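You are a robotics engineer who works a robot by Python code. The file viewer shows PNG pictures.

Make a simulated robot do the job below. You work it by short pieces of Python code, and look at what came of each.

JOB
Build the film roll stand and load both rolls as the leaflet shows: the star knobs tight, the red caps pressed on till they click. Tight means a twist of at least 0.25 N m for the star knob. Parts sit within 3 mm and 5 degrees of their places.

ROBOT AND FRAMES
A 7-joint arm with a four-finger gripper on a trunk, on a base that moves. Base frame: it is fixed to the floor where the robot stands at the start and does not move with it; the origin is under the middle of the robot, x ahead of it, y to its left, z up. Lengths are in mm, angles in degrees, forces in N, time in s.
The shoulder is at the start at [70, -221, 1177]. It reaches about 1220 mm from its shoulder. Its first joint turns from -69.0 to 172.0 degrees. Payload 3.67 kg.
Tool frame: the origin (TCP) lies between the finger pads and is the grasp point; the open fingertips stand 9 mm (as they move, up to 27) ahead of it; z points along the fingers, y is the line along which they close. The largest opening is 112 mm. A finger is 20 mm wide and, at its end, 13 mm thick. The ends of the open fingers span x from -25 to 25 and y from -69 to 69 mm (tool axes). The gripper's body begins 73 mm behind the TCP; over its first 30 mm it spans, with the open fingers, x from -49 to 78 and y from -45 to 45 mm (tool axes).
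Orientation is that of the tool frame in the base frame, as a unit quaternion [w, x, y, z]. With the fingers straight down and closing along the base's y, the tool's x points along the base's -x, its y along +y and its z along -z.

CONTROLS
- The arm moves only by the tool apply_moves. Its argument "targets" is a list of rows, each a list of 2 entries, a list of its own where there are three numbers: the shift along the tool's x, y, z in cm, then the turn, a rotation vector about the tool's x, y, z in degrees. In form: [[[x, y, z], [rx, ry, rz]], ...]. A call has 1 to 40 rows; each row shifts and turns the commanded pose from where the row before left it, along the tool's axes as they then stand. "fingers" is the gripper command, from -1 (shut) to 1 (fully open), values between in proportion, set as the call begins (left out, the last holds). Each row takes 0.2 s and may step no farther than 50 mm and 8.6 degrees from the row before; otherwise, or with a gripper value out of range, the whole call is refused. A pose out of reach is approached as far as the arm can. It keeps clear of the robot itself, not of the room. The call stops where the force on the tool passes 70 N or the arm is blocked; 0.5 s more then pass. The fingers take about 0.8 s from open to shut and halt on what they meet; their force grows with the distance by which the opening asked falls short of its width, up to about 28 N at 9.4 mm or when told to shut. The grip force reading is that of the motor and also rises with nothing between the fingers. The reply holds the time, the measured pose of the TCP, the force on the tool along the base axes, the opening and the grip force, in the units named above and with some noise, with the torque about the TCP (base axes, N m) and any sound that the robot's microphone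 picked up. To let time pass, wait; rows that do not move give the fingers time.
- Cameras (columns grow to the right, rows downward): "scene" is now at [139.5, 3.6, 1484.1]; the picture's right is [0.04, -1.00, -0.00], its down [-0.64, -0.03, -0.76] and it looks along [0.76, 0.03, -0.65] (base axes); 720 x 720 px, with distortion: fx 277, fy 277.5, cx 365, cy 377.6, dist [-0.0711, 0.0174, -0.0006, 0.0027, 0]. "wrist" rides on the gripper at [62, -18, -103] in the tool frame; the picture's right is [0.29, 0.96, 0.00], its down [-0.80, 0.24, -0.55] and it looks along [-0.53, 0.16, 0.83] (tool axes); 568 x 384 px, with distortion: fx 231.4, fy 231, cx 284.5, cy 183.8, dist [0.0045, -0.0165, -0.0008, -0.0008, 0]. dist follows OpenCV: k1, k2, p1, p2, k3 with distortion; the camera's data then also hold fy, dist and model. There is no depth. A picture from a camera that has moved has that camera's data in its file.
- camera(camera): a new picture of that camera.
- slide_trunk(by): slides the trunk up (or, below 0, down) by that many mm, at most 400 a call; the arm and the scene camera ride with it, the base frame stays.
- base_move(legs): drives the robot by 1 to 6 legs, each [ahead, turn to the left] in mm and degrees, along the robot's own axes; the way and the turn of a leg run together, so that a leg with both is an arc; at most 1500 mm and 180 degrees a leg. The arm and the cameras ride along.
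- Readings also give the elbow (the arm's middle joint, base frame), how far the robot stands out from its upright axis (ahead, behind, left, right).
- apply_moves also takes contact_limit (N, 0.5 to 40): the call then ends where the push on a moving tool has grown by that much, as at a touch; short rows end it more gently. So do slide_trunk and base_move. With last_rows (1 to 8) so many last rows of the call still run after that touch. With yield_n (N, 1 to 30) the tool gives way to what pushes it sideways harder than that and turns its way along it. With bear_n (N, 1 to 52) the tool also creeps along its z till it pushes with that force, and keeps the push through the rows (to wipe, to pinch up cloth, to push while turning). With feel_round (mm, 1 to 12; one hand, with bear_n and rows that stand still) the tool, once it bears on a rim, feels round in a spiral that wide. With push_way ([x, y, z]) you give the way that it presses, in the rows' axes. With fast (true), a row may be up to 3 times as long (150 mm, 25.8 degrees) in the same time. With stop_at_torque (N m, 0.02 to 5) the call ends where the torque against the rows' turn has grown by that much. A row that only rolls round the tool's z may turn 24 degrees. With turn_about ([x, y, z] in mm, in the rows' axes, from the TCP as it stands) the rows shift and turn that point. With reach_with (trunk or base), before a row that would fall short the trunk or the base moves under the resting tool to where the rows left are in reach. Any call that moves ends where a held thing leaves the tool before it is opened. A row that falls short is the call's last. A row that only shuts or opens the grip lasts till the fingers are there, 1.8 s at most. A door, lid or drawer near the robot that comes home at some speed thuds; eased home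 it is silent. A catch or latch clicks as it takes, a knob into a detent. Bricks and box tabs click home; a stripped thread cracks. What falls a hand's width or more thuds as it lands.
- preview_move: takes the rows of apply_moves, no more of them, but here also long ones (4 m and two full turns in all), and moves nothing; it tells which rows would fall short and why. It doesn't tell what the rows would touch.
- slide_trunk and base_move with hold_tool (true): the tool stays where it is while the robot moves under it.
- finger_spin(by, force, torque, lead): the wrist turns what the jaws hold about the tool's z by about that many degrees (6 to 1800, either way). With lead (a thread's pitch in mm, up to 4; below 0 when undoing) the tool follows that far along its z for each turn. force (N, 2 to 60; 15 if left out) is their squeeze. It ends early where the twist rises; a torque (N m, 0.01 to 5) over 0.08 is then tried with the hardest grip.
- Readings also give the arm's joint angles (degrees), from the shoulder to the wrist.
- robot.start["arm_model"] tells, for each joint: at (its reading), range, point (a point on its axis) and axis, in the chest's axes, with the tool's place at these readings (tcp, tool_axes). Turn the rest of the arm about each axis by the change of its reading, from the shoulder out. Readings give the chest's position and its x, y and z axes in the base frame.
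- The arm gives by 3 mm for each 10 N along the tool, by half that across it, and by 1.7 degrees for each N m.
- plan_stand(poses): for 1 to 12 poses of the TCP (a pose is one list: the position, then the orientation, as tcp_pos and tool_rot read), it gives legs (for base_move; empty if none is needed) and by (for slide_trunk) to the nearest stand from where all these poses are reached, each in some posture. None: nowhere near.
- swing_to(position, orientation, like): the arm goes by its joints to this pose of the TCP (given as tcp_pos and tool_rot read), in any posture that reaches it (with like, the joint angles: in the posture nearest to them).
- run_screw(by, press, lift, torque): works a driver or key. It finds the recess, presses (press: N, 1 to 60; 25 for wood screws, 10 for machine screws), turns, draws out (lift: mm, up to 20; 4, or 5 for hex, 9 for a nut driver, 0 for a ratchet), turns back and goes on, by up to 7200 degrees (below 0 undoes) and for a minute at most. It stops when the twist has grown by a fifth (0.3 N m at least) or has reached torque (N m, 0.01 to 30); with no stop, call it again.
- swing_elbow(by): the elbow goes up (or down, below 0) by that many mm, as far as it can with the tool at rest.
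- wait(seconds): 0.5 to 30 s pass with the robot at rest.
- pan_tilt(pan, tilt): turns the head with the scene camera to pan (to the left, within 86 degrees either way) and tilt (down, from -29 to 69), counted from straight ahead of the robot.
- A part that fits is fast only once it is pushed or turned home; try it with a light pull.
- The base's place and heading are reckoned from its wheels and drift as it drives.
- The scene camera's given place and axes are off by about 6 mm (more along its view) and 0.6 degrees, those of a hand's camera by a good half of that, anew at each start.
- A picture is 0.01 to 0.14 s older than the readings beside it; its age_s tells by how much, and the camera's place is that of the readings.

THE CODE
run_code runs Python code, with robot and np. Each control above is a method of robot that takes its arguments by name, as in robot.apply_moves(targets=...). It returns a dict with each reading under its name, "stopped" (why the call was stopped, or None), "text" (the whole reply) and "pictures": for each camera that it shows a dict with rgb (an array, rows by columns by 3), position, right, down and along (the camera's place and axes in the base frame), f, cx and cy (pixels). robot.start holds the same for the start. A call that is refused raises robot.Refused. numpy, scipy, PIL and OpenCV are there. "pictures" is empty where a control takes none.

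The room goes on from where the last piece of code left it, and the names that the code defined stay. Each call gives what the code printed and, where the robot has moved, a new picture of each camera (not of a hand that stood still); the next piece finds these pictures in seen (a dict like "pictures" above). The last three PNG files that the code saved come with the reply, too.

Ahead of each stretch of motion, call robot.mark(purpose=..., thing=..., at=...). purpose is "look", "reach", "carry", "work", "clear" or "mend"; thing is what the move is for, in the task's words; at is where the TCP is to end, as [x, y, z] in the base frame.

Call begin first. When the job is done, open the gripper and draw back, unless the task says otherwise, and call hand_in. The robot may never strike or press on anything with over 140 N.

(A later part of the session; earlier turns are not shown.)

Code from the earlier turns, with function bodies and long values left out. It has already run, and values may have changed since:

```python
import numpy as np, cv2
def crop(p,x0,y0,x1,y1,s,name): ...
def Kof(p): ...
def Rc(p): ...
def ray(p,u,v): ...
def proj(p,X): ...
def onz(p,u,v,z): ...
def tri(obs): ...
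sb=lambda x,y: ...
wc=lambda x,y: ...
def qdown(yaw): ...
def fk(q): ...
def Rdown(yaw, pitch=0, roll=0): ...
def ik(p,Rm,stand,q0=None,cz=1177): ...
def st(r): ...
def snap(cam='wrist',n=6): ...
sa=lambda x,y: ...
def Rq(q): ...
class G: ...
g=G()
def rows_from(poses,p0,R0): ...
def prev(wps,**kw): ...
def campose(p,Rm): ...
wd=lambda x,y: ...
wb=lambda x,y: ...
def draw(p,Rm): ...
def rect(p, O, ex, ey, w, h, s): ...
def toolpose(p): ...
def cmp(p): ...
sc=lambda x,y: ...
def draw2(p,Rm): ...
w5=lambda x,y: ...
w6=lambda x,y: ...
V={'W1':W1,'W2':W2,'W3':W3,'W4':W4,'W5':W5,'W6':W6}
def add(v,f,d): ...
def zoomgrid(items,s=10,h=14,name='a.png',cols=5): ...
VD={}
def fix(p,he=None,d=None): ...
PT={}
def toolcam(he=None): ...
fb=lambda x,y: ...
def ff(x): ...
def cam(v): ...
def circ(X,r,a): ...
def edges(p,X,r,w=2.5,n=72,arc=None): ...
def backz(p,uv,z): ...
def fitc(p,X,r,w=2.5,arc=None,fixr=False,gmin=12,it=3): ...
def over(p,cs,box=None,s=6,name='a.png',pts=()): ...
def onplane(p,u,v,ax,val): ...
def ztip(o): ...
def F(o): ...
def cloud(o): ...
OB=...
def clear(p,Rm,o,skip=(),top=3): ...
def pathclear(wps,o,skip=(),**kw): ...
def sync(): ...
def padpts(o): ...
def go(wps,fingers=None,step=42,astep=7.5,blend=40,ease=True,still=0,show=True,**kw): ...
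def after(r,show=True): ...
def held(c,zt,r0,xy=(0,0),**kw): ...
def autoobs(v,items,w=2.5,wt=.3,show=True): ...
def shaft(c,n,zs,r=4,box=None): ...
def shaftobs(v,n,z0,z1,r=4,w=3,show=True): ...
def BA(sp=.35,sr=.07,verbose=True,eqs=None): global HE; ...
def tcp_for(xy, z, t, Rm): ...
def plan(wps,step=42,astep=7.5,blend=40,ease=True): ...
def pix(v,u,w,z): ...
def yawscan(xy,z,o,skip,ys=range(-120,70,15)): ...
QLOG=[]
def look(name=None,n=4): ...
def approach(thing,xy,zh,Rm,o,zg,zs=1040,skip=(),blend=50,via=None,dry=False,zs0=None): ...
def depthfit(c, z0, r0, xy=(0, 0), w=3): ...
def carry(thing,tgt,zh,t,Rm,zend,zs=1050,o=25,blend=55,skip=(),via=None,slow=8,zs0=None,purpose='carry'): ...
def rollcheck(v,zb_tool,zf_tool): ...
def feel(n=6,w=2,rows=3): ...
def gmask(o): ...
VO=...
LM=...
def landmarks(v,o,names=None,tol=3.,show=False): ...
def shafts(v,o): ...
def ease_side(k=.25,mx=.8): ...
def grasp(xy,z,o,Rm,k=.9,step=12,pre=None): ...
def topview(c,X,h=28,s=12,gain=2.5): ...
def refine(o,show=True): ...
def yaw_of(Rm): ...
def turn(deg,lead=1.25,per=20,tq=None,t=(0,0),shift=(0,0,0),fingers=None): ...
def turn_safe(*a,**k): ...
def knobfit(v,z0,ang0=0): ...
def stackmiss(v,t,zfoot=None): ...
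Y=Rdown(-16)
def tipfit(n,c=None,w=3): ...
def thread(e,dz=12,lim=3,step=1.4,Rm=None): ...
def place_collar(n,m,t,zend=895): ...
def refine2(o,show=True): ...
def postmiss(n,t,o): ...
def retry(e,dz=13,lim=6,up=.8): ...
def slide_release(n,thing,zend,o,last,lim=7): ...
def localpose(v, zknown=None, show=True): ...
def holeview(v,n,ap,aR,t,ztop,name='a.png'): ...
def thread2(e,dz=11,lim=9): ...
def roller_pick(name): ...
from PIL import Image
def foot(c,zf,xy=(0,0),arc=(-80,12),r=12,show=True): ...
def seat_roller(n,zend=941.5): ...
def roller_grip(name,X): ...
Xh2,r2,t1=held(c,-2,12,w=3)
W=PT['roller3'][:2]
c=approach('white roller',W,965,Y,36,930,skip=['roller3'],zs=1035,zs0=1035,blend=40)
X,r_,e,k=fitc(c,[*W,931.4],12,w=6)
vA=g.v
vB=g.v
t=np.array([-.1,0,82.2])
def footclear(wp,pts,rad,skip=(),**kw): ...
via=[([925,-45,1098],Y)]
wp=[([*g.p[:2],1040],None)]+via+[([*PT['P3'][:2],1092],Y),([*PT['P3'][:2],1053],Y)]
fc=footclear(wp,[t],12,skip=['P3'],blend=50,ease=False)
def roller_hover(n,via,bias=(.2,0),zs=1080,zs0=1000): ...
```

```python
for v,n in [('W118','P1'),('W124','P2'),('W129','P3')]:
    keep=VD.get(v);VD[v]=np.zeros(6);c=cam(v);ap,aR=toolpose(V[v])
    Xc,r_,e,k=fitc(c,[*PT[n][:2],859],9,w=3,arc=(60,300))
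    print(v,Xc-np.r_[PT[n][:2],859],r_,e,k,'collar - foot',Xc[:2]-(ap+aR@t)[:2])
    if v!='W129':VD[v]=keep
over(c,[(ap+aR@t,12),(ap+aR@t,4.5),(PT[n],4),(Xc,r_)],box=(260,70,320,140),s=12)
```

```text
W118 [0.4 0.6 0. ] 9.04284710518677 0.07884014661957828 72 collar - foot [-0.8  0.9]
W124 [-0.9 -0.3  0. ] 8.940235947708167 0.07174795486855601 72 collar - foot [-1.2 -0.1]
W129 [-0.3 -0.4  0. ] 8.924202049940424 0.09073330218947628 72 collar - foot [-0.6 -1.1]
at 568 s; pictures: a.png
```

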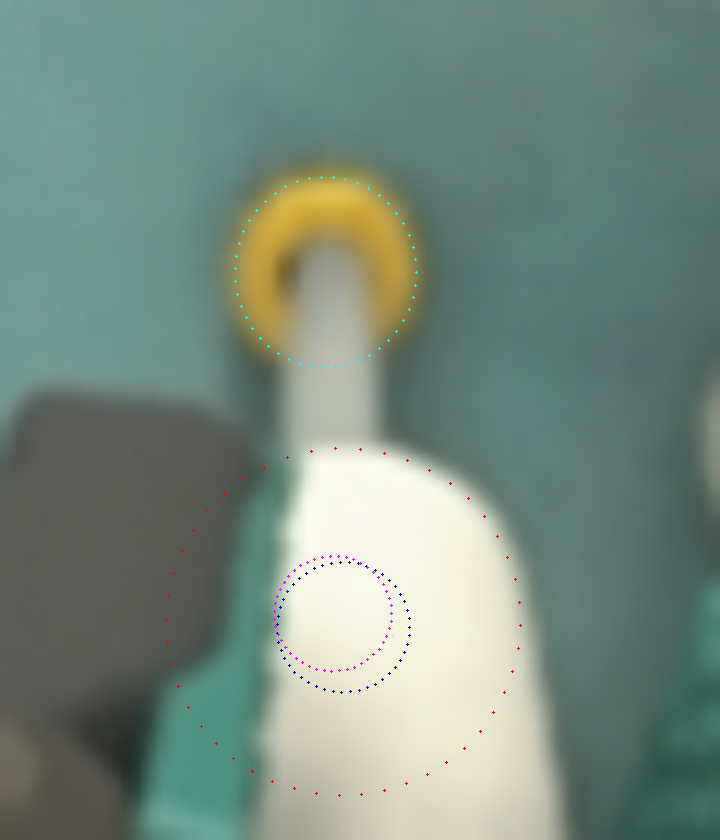

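```python
r=thread2([-.1,-.55],dz=11)
if not r['stopped'] and abs(r['ft_force'][2])<4:
    print(clear([*PT['P3'][:2],940],Y,21,['P3']),clear([*PT['P3'][:2],940],Y,35,['P3']))
    r=seat_roller('P3',942.5)
else: look()
```

```text
t 571.2 tcp [ 756.1 -244.7 1033.4] err [-0.   1.1 -1.9] F [ 0.1 -0.9 -0.5] T [0.03, -0.04, 0.01] open 20.4 grip 15.2 q [159.3   7.6 -57.2 134.6  26.8 -30.4 -33.8] cz 1180.4  
[(16.8, 'rollerP2'), (18.3, 'P2'), (46.8, 'knobR')] [(9.9, 'rollerP2'), (13.3, 'P2'), (46.8, 'knobR')]
t 575.5 tcp [ 756.6 -244.7  941.3] err [ 0.5  1.1 -1.2] F [ 0.  -0.3  0.5] T [-0.01, -0.02, 0.0] open 20.4 grip 14.8 q [155.5  18.9 -51.9 135.2  28.6 -17.2 -35.1] cz 1180.5  
W130 actual [ 757.2 -245.6  938.8] -cmd [ 1.1  0.2 -3.7] rot-cmd [-0.13, -0.09, 0.18]
at 576 s; pictures: scene, wrist
```

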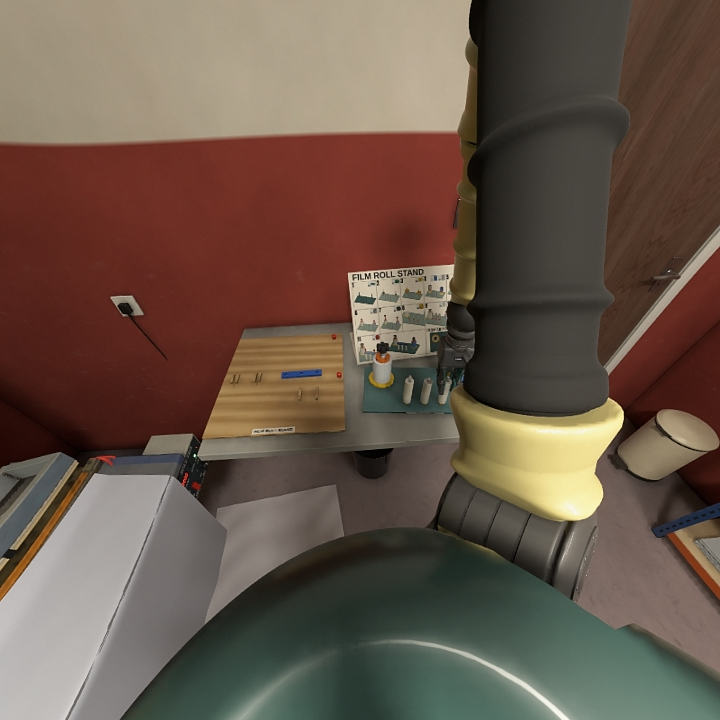

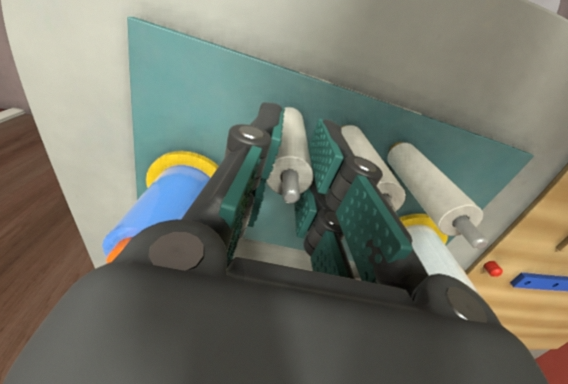

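```python
for v in [vA,vB,'W122','W123']:
    c=cam(v)
    for n in['barR','barM','barL']:
        q=proj(c,PT[n])[0]
        Xc,r_,e,k=fitc(c,[*PT[n][:2],855.3],4.6,w=3)
        print(v,n,q,Xc,round(r_,2),round(e,2),k)
c=cam(vB)
over(c,[([*PT[n][:2],855.3],4.6) for n in['barR','barM','barL']],box=(350,60,545,160),s=6)
c=cam(vA)
over(c,[([*PT[n][:2],855.3],4.6) for n in['barR','barM','barL']],box=(0,80,230,200),s=5,name='b.png')
```

```text
W127 barR [372.3  91.2] [978.7  94.  855.3] 4.43 0.05 72
W127 barM [428.8 101.3] [986.6 145.  855.3] 4.45 0.04 72
W127 barL [480.3 113.4] [994.5 196.2 855.3] 4.38 0.04 72
W128 barR [385.1  99.8] [979.4  95.8 855.3] 4.53 0.04 72
W128 barM [450.1 111.2] [987.5 147.2 855.3] 4.48 0.06 72
W128 barL [508.  124.9] [995.6 198.7 855.3] 4.48 0.03 72
W122 barR [240.2 150.6] [981.5  95.2 855.3] 3.03 0.21 48
W122 barM [291.6 158.1] [985.2 144.8 855.3] 1.91 0.18 43
W122 barL [340.3 167.1] [993.2 197.2 855.3] 5.34 0.31 42
W123 barR [232.6 166.9] [957.3  51.6 855.3] 53.82 0.3 9
W123 barM [291.5 175.2] [988.  143.3 855.3] 8.35 0.15 65
W123 barL [347.1 185. ] [996.8 192.  855.3] 6.96 0.2 36
at 576 s; pictures: a.png, b.png
```

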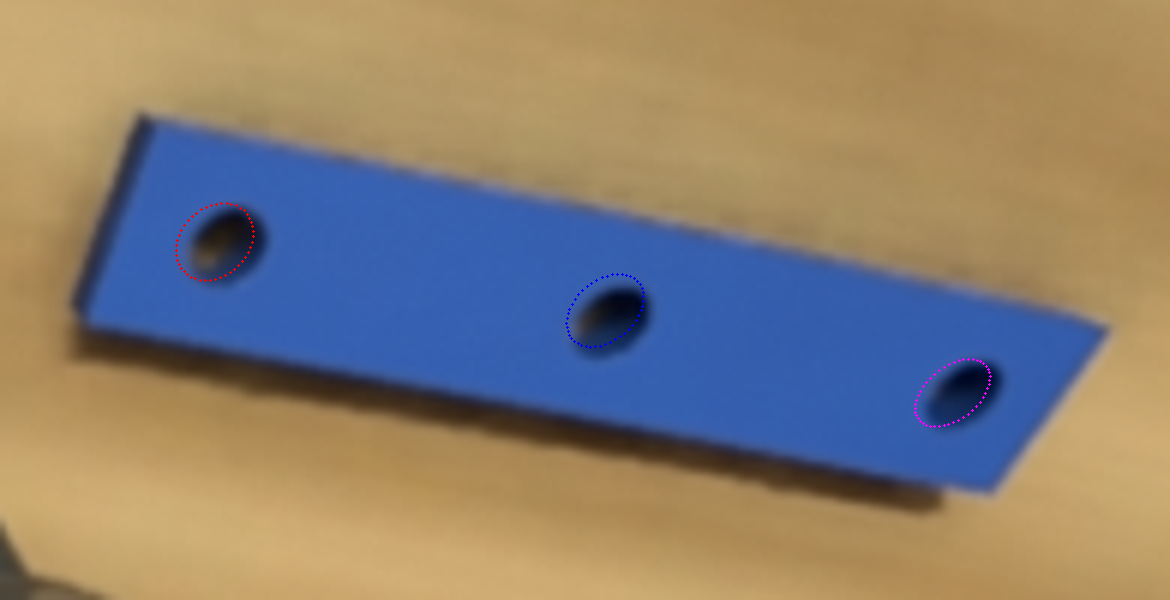

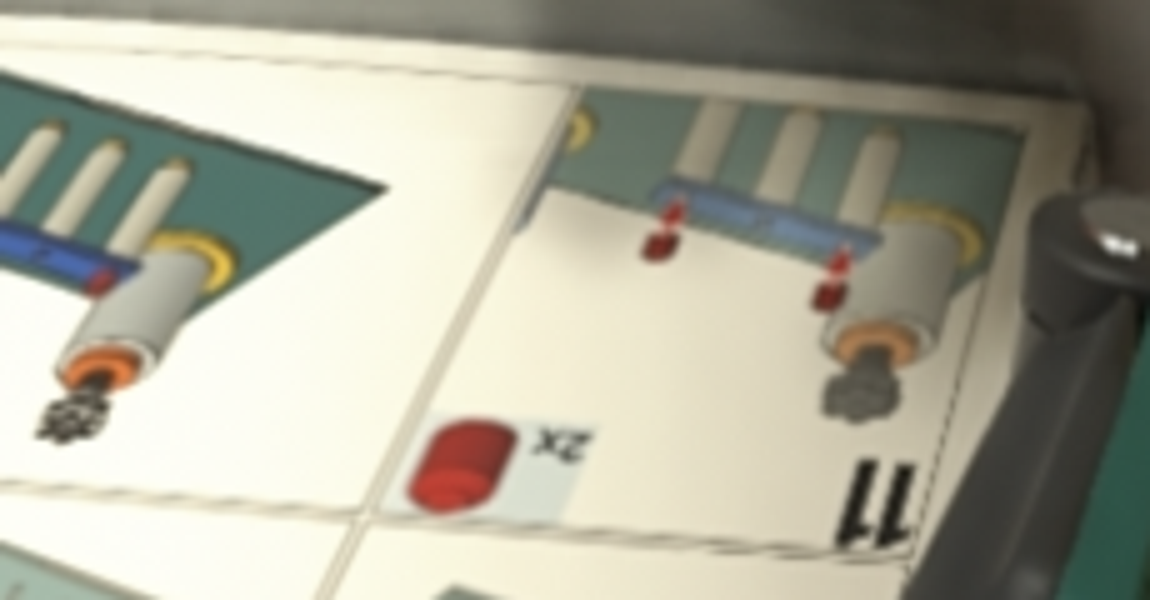

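```python
c=cam(vA)
Hs=np.array([fitc(c,[*PT[n][:2],855.3],4.6,w=3)[0] for n in['barR','barM','barL']])
u=(Hs[2]-Hs[0]);print(np.linalg.norm(u),np.degrees(np.arctan2(u[1],u[0])));u/=np.linalg.norm(u);w_=np.array([u[1],-u[0],0])
im=rect(c,Hs[1]-80*u-25*w_,u,w_,160,50,7)
im=np.ascontiguousarray(im)
for k in range(-70,71,10): cv2.line(im,(int((k+80)*7),0),(int((k+80)*7),12),(255,255,255),1)
for k in range(-20,21,5): cv2.line(im,(0,int((k+25)*7)),(20,int((k+25)*7)),(255,255,255),1)
Image.fromarray(im).save('a.png')
pr=im.astype(float);b=pr[...,2]-pr[...,0]
row=b[:,int(50*7):int(70*7)].mean(1);th=(row.max()+row.min())/2;i=np.where(row>th)[0];print('width',i[0]/7-25,i[-1]/7-25)
col=b[int(15*7):int(18*7)].mean(0);i=np.where(col>th)[0];print('length',i[0]/7-80,i[-1]/7-80)
ims=[]
for v,n in[(vA,'red1'),(vB,'red1'),('W122','red1'),('W123','red1'),(vA,'red2'),(vB,'red2')]:
    c=cam(v);q=proj(c,[*OB[n][:2],855])[0].astype(int)
    ims.append(over(c,[([*OB[n][:2],862],8),([*OB[n][:2],847.5],8)],box=(q[0]-22,q[1]-22,q[0]+22,q[1]+22),s=9,name=None))
Image.fromarray(np.vstack([np.hstack(ims[:3]),np.hstack(ims[3:])])).save('b.png')
```

```text
103.39637261262568 81.17657883380026
width -12.714285714285714 12.42857142857143
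length -66.85714285714286 65.28571428571428
at 576 s; pictures: a.png, b.png
```

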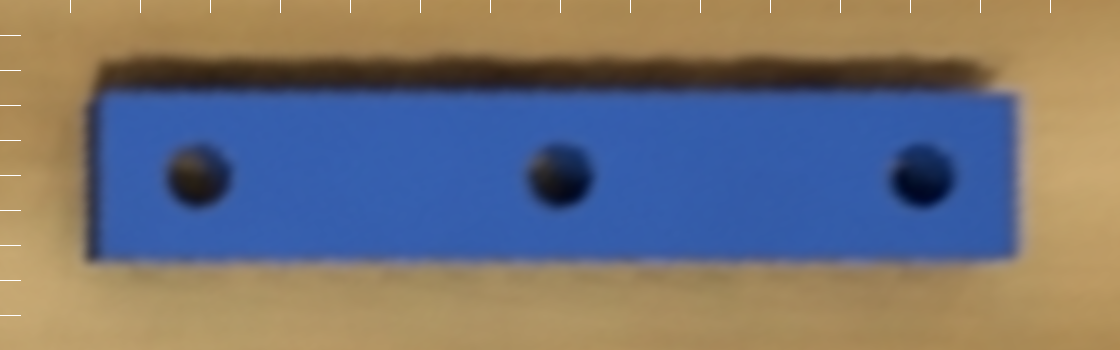

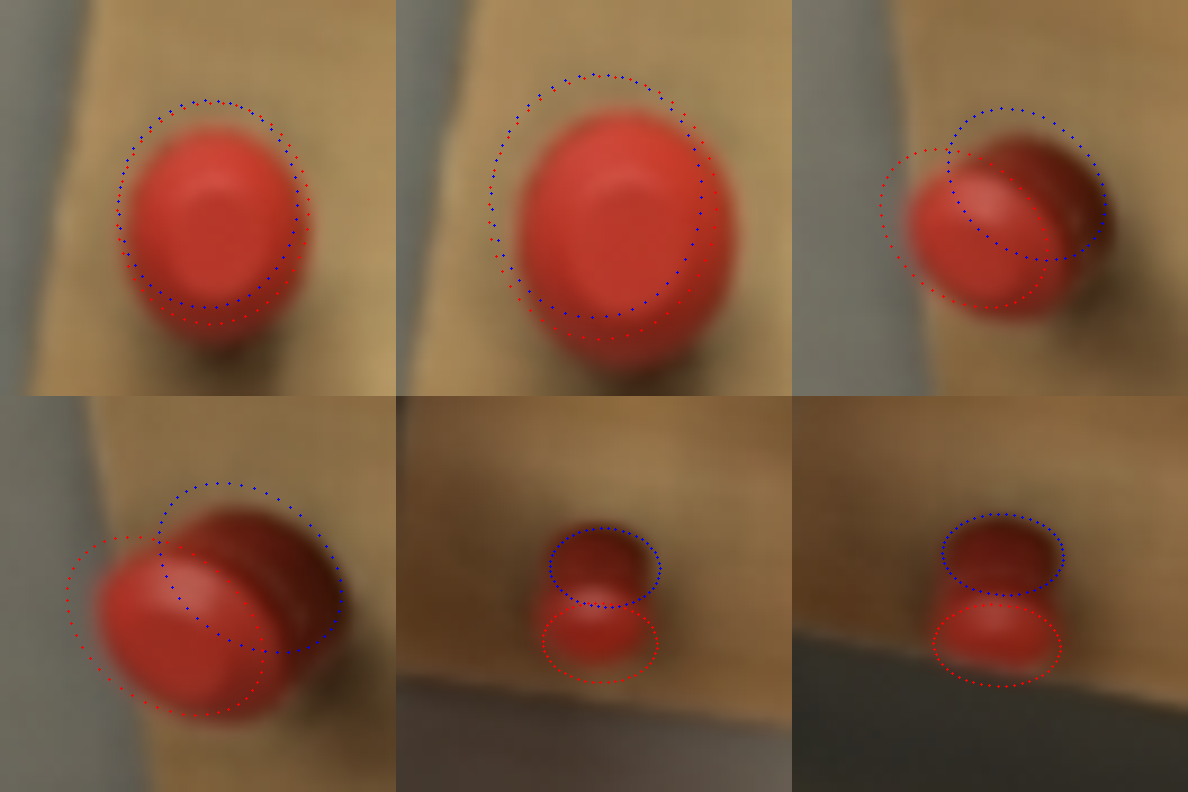

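```python
print([(j.get('range'),j.get('at')) for j in robot.start['arm_model']['joints']] if isinstance(robot.start['arm_model'],dict) and 'joints' in robot.start['arm_model'] else robot.start['arm_model'])
print([(q['v'],np.round(q['cmd'],1).tolist(),np.round(q['ap'][2],1),round(yaw_of(q['cmdR']))) for q in QLOG if q['cmd'][2]<880])
print(g.r['text'])
OB['rollerP3']=[*PT['P3'][:2],12,943]
for yw in[81.2,-98.8]:
    Rm=Rdown(yw);wp=[([*g.p[:2],1035],None),([800,-120,1040],None),([986.6,145.3,1000],Rm),([986.6,145.3,876],Rm)]
    print(yw);prev(wp,blend=40,ease='soft')
```

```text
{'at': [160.13, -3.3, 29.04, 111.03, -8.81, -50.29, 34.14], 'range': [[-66.0, 170.0], [-23.0, 147.0], [-147.0, 147.0], [2.0, 144.0], [-164.0, 164.0], [-115.0, 115.0], [-172.0, 172.0]], 'point': [[69.8, -136.0, 0.1], [69.8, -221.3, 0.1], [122.7, -212.3, 146.6], [275.9, -173.6, 476.6], [396.0, -99.0, 406.3], [603.9, 41.9, 197.8], [603.9, 41.9, 142.8]], 'axis': [[0.0, -1.0, 0.0002], [0.9405, -0.0001, -0.3397], [0.3392, 0.0576, 0.939], [-0.4737, 0.8728, 0.1175], [0.6369, 0.4316, -0.6388], [0.5612, -0.8277, 0.0003], [0.0002, -0.0002, -1.0]], 'slides': [False, False, False, False, False, False, False], 'tcp': [603.9, 41.9, -23.7], 'tool_axes': [[-1.0, 0.0, -0.0002], [0.0, 1.0, -0.0002], [0.0002, -0.0002, -1.0]]}
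[('W99', [802.6, 271.1, 877.6], np.float64(876.1), -16), ('W105', [1086.8, 84.1, 876.7], np.float64(876.7), -16), ('W112', [1109.0, 333.2, 878.4], np.float64(877.3), -16)]
time: 575.5
tcp_pos: [756.6, -244.7, 941.3]
tool_rot: [0.0, 0.137, 0.991, -0.003]
ft_force: [0.0, -0.3, 0.5]
ft_torque: [-0.01, -0.02, 0.0]
opening: 20.4
grip_force: 14.8
joint angles: [155.5, 18.9, -51.9, 135.2, 28.6, -17.2, -35.1]
elbow: [631.5, -121.1, 1611.6]
joints allow a turn about the tool's z of: [250.0, -200.0]
trunk travel left (down, up): [-629.0, 211.0]
robot x, y, heading: [174.1, 94.0, 30.1]
stands out: [395.0, 280.0, 300.0, 645.0]
chest position: [174.1, 93.0, 1180.5]
chest axes: [[0.8624, 0.5062, -0.0001], [-0.5062, 0.8624, 0.0003], [0.0003, -0.0002, 1.0]]
head pan, tilt: [-45.0, 45.0]
81.2
every row is in reach
-98.8
every row is in reach
at 576 s; pictures: scene, wrist
```

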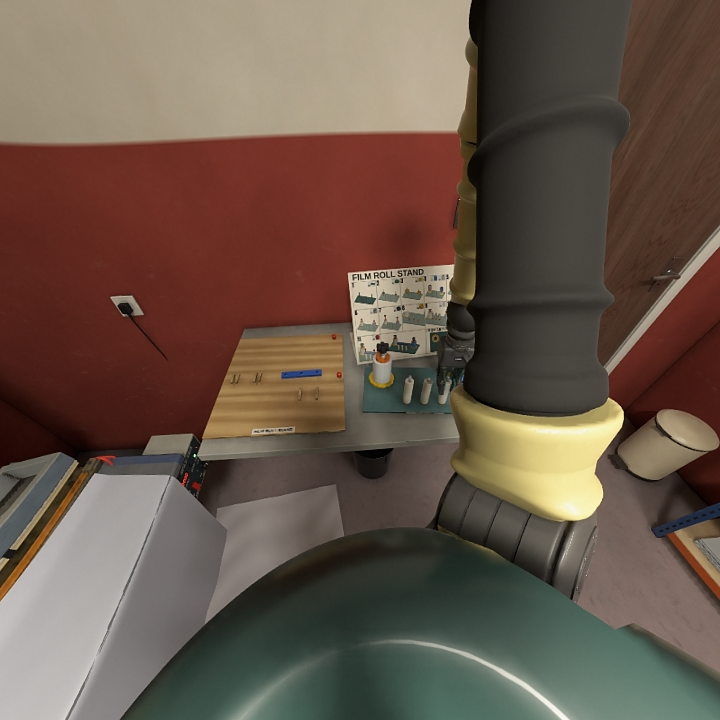

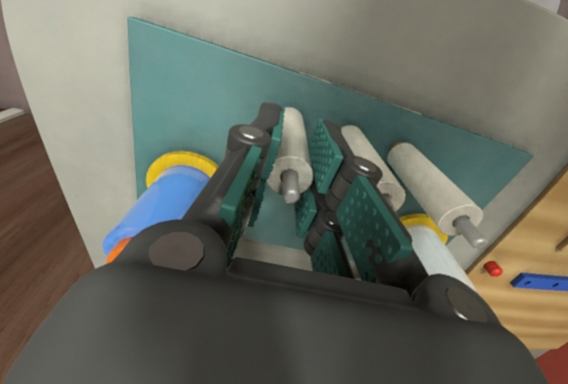

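```python
robot.mark(purpose='clear',thing='white roller',at=[*PT['P3'][:2],1010])
r=go([],still=1,fingers=F(36));g.last=24;c=look();VO[g.v]=36
Xh2,r2,t1=held(c,-2,12,w=3)
over(c,[(Xh2,r2),(PT['P3'],3.3)],box=(240,90,350,220),s=7,name='b.png')
YB=Rdown(-98.8);bars=[k for k in OB if k.startswith('bar')]
c=approach('blue bar',[986.6,145.3],900,YB,38,876,skip=bars,zs=985,zs0=1035,blend=45,via=[([815,-80,1035],Rdown(-46))])
VO[g.v]=38
Hs=[]
for n in['barR','barM','barL']:
    Xc,r_,e,k=fitc(c,[*PT[n][:2],855.3],4.5,w=4);Hs.append(Xc);print(n,Xc,round(r_,2),round(e,2),k,g.aR.T@(Xc-g.ap))
over(c,[(h,4.5) for h in Hs],box=(200,0,400,270),s=4)
```

```text
t 576.1 tcp [ 756.8 -246.7  939.8] err [ 0.7 -0.9 -2.7] F [0.6 0.3 0.1] T [0.0, 0.04, -0.01] open 35.5 grip 0.1 q [155.5  19.  -52.  135.3  28.5 -17.  -35.2] cz 1180.4 ['mean force: [0.05, 0.21, 0.3]'] 
W131 actual [ 756.3 -245.7  939. ] -cmd [ 0.1  0.2 -3.5] rot-cmd [-0.1, 0.05, 0.29]
held [-1.08, 0.17, -2.0] r 12.12 res 0.06 58
path [(7.2, 'rollerP3'), (7.2, 'rollerP3'), (8.9, 'rollerP2'), (8.9, 'rollerP2'), (14.9, 'P3')] at grasp [(91.0, 'red1'), (141.4, 'leaflet'), (164.3, 'red2')]
t 580.5 tcp [987.4 146.  896.6] err [ 0.8  0.7 -3.4] F [ 0.5 -1.1  0.1] T [0.0, 0.01, 0.03] open 37.5 grip 0.1 q [128.3 -10.6 -26.7 103.6  45.8 -39.2  81.3] cz 1180.4  
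W132 actual [985.9 144.8 897.3] -cmd [-0.7 -0.5 -2.7] rot-cmd [-0.24, -0.02, -0.16]
barR [978.2  94.8 855.3] 4.43 0.05 72 [-50.4   0.1  42.2]
barM [986.4 146.1 855.3] 4.58 0.05 72 [ 1.6  0.2 42. ]
barL [994.4 197.4 855.3] 4.59 0.03 72 [53.5  0.1 41.8]
at 581 s; pictures: scene, wrist, b.png, a.png
```

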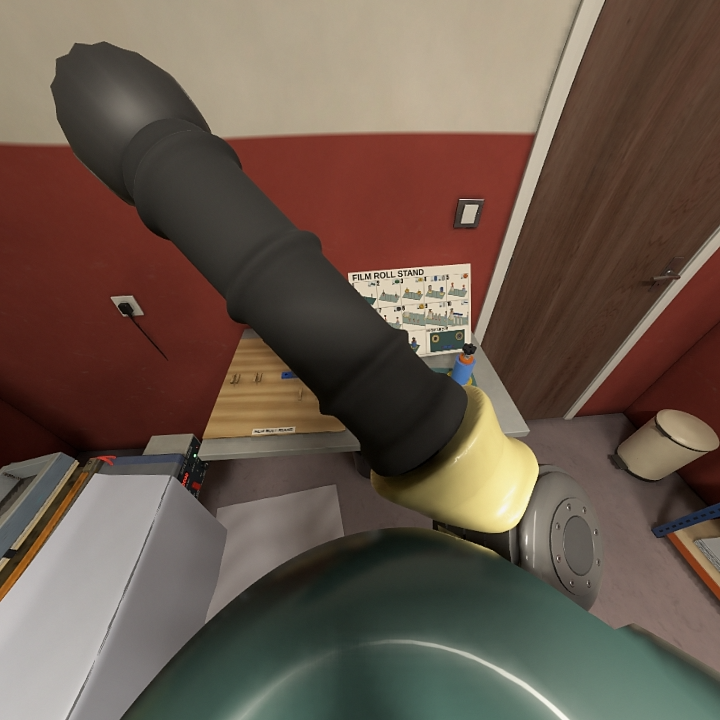

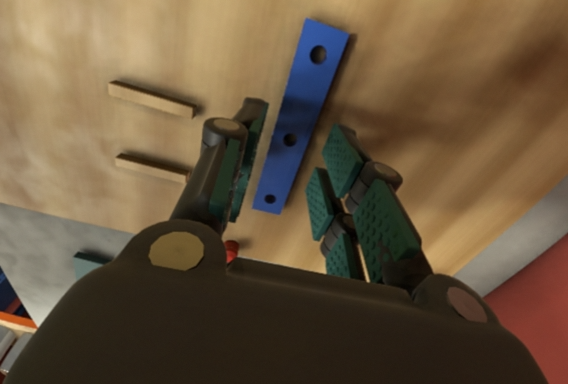

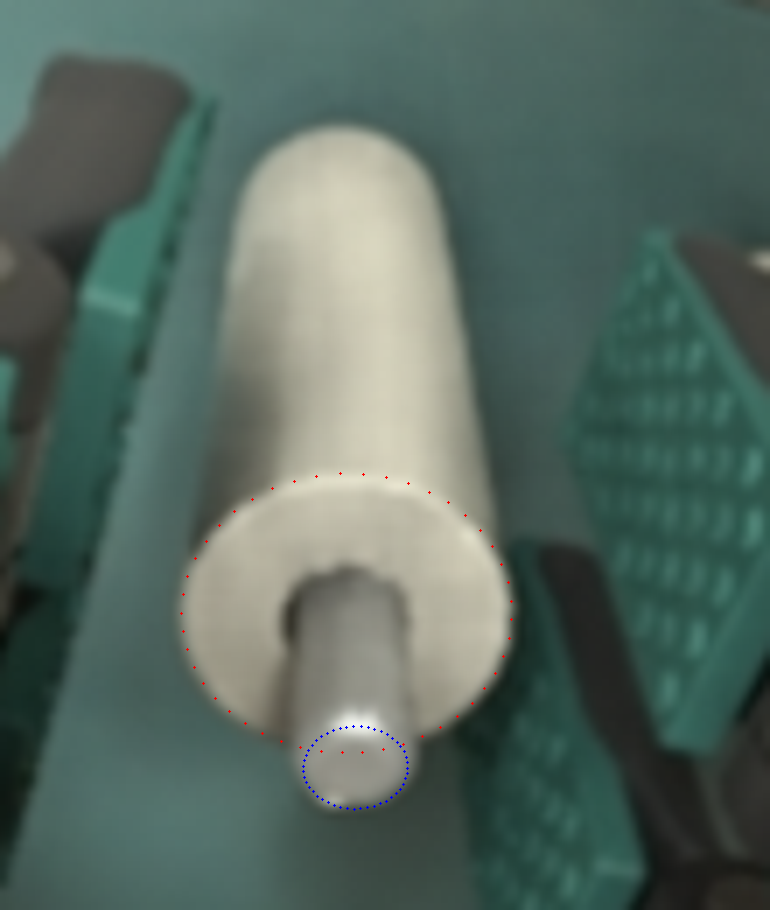

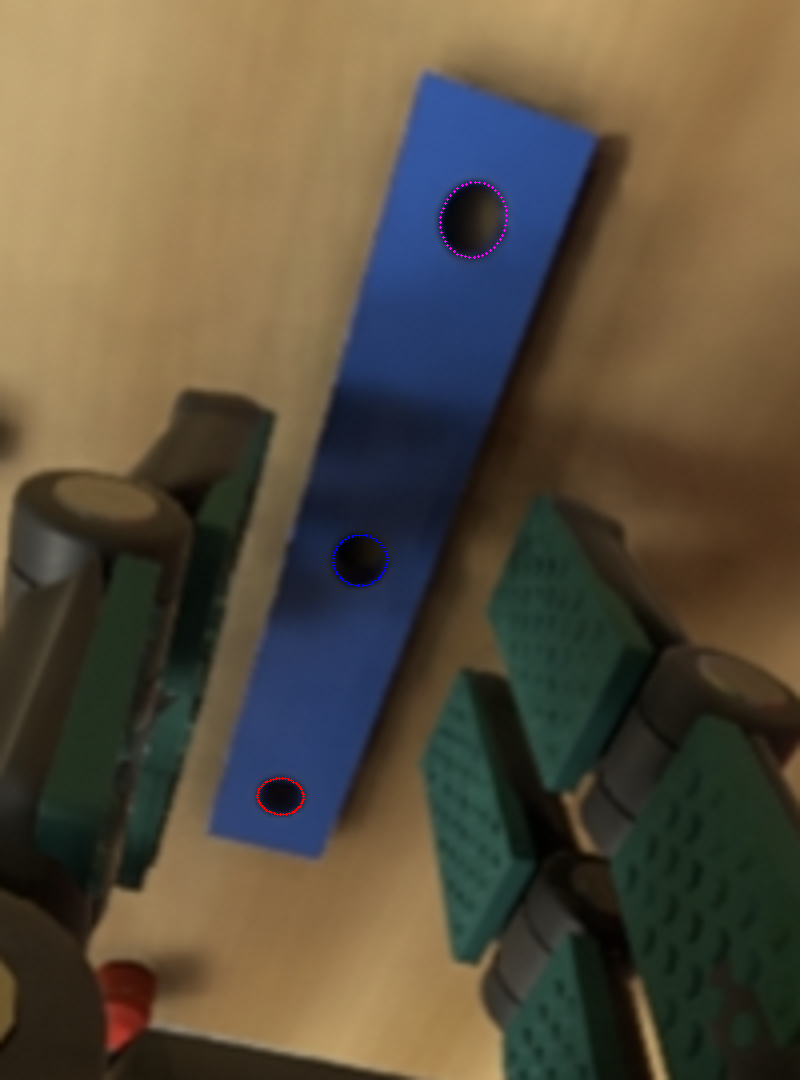

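```python
ch=backz(c,np.array([[194,110],[187,176]],float),853);chT=(ch-g.ap)@g.aR;print(ch,chT);assert chT[:,1].max()<-40
c=grasp(Hs[1][:2],876.3,13,YB,k=.9,step=9)
VO[g.v]=21
def barfit(c,zt,guess=(0,0),show=True,name='a.png'):
    # three holes on the bar's top face, in tool axes
    pts=[]
    for s_ in(-52,0,52):
        X0=g.ap+g.aR@np.array([guess[0]+s_,guess[1],zt]);Xc,r_,e,k=fitc(c,X0,4.55,w=3.5)
        o_=c['position'];d=Xc-o_;dt=g.aR.T@d;ot=g.aR.T@(o_-g.ap);tt=ot+dt*(zt-ot[2])/dt[2];pts.append(tt);print(np.round(tt,2),round(r_,2),round(e,2),k)
    pts=np.array(pts);print('span',np.linalg.norm(pts[2]-pts[0]))
    if show:over(c,[(g.ap+g.aR@p_,4.55) for p_ in pts],box=(230,10,380,260),s=4,name=name)
    return pts
HB=barfit(c,g.ap[2]-855.3)
```

```text
[[924.  156.6 853. ]
 [914.8 105.7 853. ]] [[  2.2 -63.   44.2]
 [-49.5 -64.2  44.4]]
t 582.7 tcp [987.  147.  876.4] err [ 0.   0.4 -2.4] F [0.5 0.7 1.2] T [0.11, -0.01, 0.01] open 24.2 grip 28.0 q [126.6 -10.  -26.  103.1  46.4 -37.6  80.9] cz 1180.5 ['mean force: [0.36, -0.19, 0.24]'] 
W133 actual [985.7 146.  876. ] -cmd [-1.2 -0.6 -2.7] rot-cmd [-0.22, -0.02, -0.18]
[-51.4  -0.5  20.8] 4.35 0.08 72
[ 0.2 -0.3 20.8] 4.56 0.09 72
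[52.  -0.3 20.8] 4.64 0.03 72
span 103.36861764756901
at 583 s; pictures: scene, wrist, a.png
```

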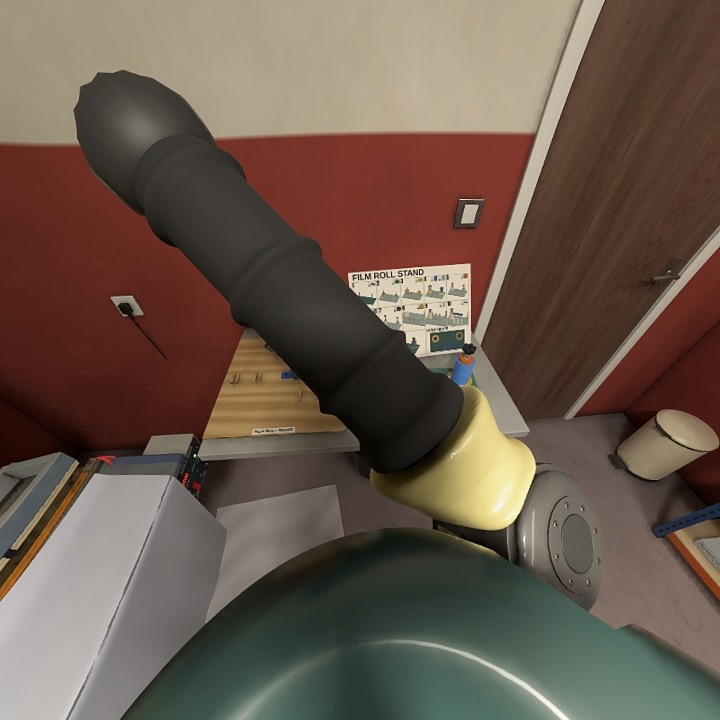

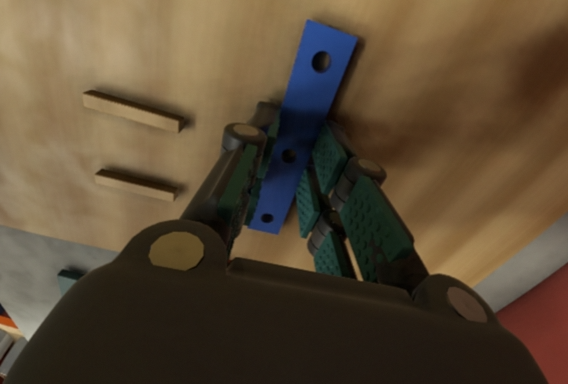

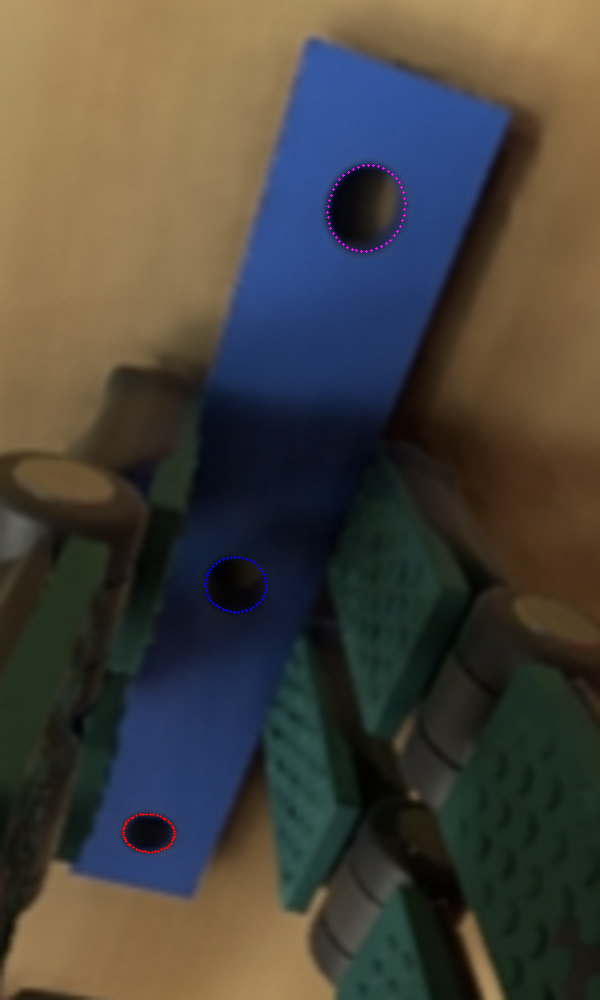

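```python
HB=barfit(c,21.5,show=False)
for k in bars: OB.pop(k)
for k in['barL','barM','barR']: LM.pop(k,None)
tB=np.r_[HB.mean(0)[:2],29.5]
row=PT['P1']-PT['P3'];hd=np.degrees(np.arctan2(row[1],row[0]));mid=(PT['P1']+PT['P3'])/2;print(hd,mid,np.linalg.norm(row))
Y=Rdown(hd-180+.05)
via=[([835,-20,1020],Rdown(-104))]
wp=[([*g.p[:2],960],None)]+via+[([*mid[:2],1022],Y),([*mid[:2],1003],Y)]
fc=footclear(wp,[tB+[s_,0,0] for s_ in range(-54,55,18)],17,blend=45,ease=False);print(fc)
c=carry('blue bar',mid[:2]+[.1,0],960.1+29.5+5.5,tB,Y,972,zs=1022,zs0=960,o=24,blend=45,via=via) if fc[0][0]>10 else None
VO[g.v]=21
HB2=barfit(c,21.5,show=False)
for n,s_ in[('P1',2),('P2',1),('P3',0)]: print(n,'miss in base',PT[n]-(g.ap+g.aR@(HB2[s_]+[0,0,8])))
over(c,[(g.ap+g.aR@HB2[2],4.55),(g.ap+g.aR@(HB2[2]+[0,0,8]),4.55),(PT['P1'],3.3)],box=(300,40,345,85),s=18)
```

```text
[-52.   -0.4  21.5] 4.38 0.08 72
[-0.2 -0.2 21.5] 4.59 0.09 72
[52.  -0.1 21.5] 4.67 0.03 72
span 103.9997266957735
73.98704209635737 [ 770.6 -195.6  960.1] 103.67447770095785
[(np.float64(12.7), 'P1'), (np.float64(12.8), 'P3'), (np.float64(20.3), 'P2'), (np.float64(30.5), 'rollerP1')]
path [(24.6, 'P2'), (29.6, 'P1'), (29.6, 'P3'), (38.5, 'knobL')]
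t 587.2 tcp [ 771.2 -196.5  992. ] err [ 0.2 -1.  -3.1] F [ 0.7 -0.4 -0.3] T [-0.01, 0.0, -0.03] open 24.2 grip 28.4 q [154.2   7.6 -50.  135.6  35.4 -26.2  54.9] cz 1180.3  
W134 actual [ 770.5 -195.4  992.5] -cmd [-0.5  0.1 -2.6] rot-cmd [0.02, 0.1, 0.19]
[-52.1  -0.4  21.5] 4.36 0.06 58
[ 0.6 -0.4 21.5] 4.34 0.11 47
[51.8 -0.1 21.5] 4.62 0.07 63
span 103.87327416526583
P1 miss in base [ 0.6 -0.2 -2.8]
P2 miss in base [  0.4  -0.8 -10.2]
P3 miss in base [ 0.5  0.1 -2.9]
at 587 s; pictures: scene, wrist, a.png
```

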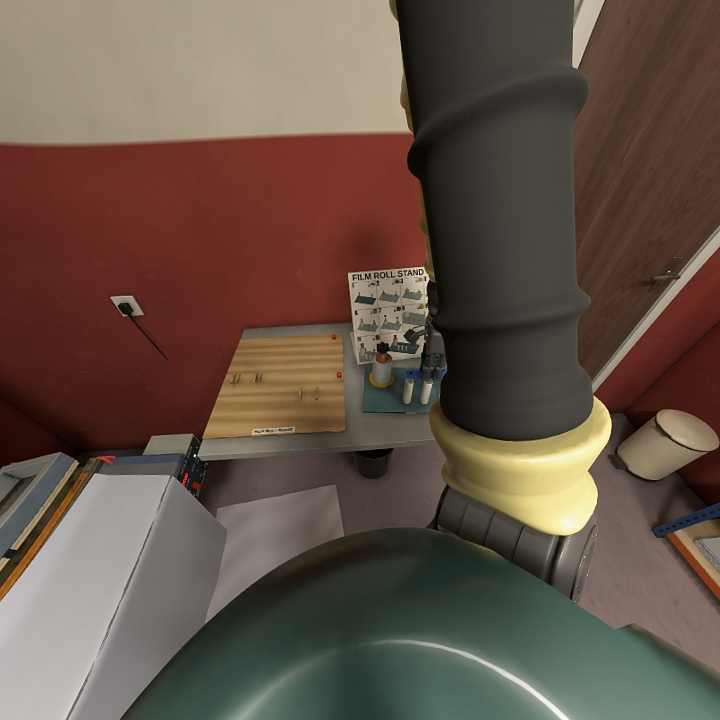

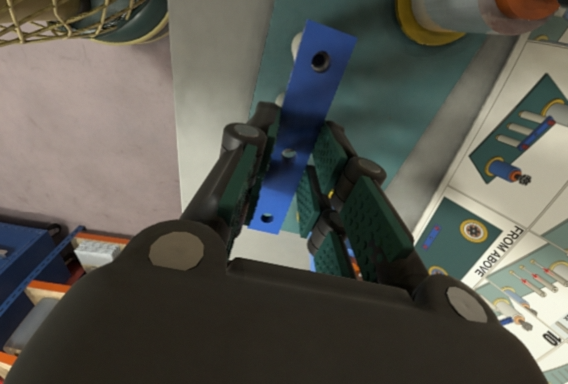

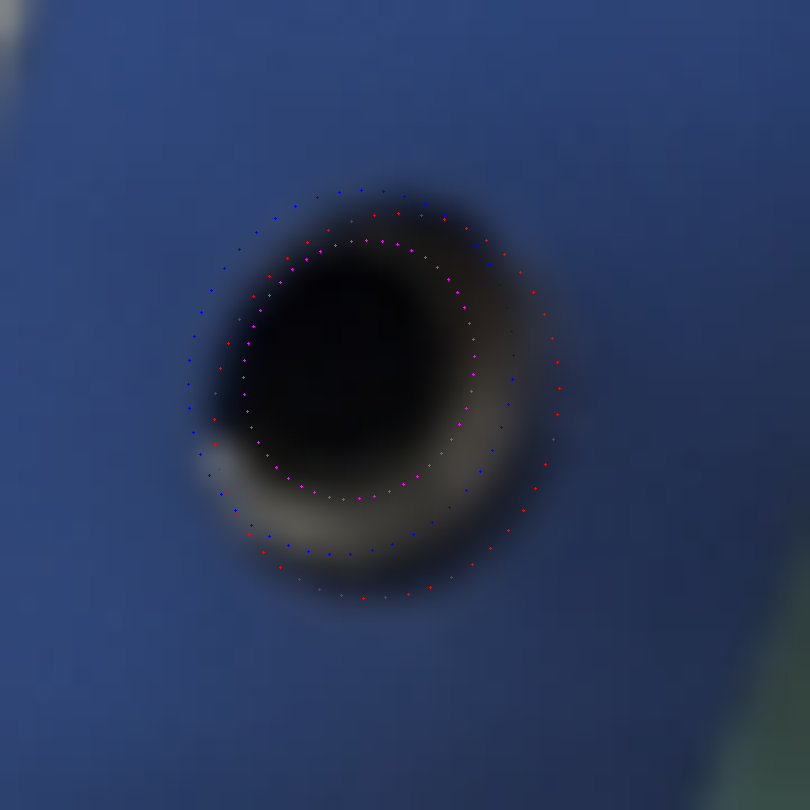

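```python
r=thread2([0,0],dz=9,lim=9);c=look();print(g.r['ft_force'],g.r['ft_torque'])
HB2=barfit(c,21.5,show=False)
over(c,[(g.ap+g.aR@HB2[2],4.55),(g.ap+g.aR@(HB2[2]+[0,0,8]),4.55),(PT['P1'],3.3)],box=(300,40,345,85),s=18)
```

```text
t 589.8 tcp [ 771.3 -195.2  983.2] err [ 0.3  0.3 -2.9] F [-0.9  0.  -0.3] T [0.0, 0.0, -0.03] open 24.2 grip 27.7 q [153.8   8.7 -49.5 135.6  35.7 -25.1  54.6] cz 1180.3  
W135 actual [ 770.6 -195.7  983.7] -cmd [-0.4 -0.2 -2.4] rot-cmd [-0.1, 0.06, 0.3]
[-0.9, 0.0, -0.3] [0.0, 0.0, -0.03]
[-50.2  -1.5  21.5] 2.92 0.04 72
[ 0.6 -0.6 21.5] 3.8 0.13 45
[51.7  0.4 21.5] 4.21 0.11 65
span 101.94990199946332
at 590 s; pictures: scene, wrist, a.png
```

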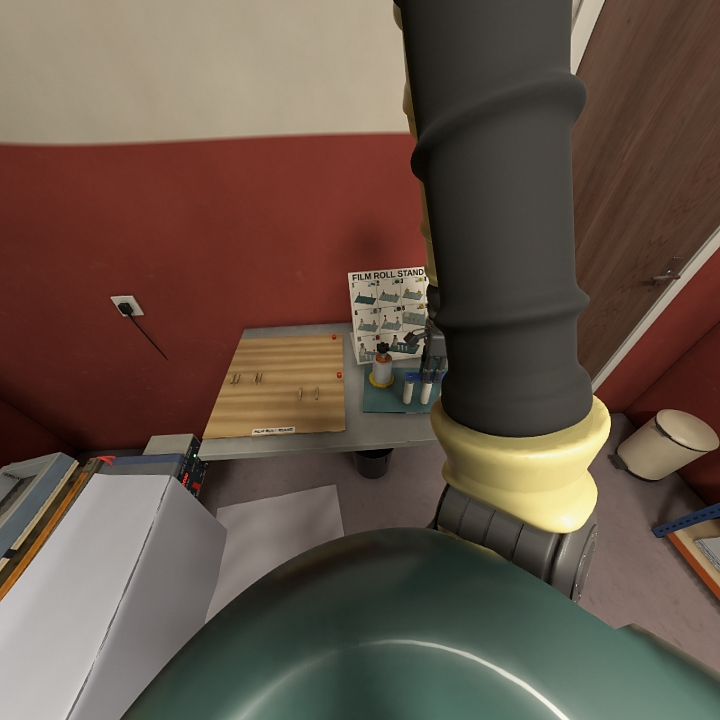

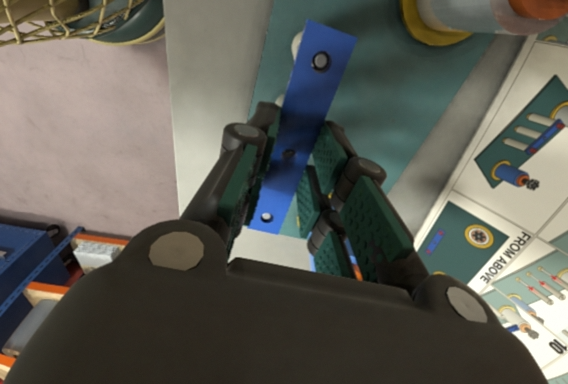

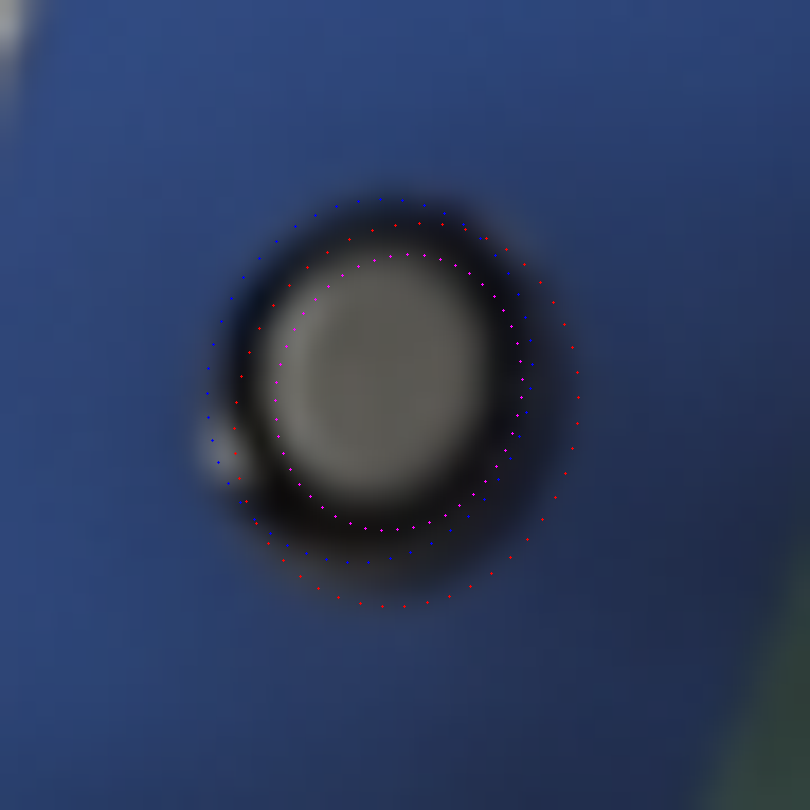

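```python
r=go([(g.p+[0,0,-15],Y)],step=1.5,ease=False,contact_limit=5);c=look();print(g.r['ft_force'],g.r['ft_torque'], 'bar bottom',g.ap[2]-29.5)
over(c,[(PT[n],3.3) for n in['P1','P2','P3']],box=(230,10,380,260),s=4)
```

```text
t 592.4 tcp [ 771.1 -195.9  971.3] err [ 0.1 -0.4 -0.6] F [ 0.3 -0.1  0.7] T [-0.05, 0.01, 0.03] open 24.2 grip 28.0 q [153.2  10.  -48.6 135.8  36.2 -23.1  54.2] cz 1180.3 ["stopped in row 11: the force on the tool changed by as much as was asked; the commanded pose now lies on the row's line, as far along as the tool got"] 
W136 actual [ 768.9 -195.8  971.9] -cmd [-2.1 -0.3 -0. ] rot-cmd [-0.13, 0.17, 0.21]
[0.3, -0.1, 0.7] [-0.05, 0.01, 0.03] bar bottom 942.4448056715898
at 592 s; pictures: scene, wrist, a.png
```

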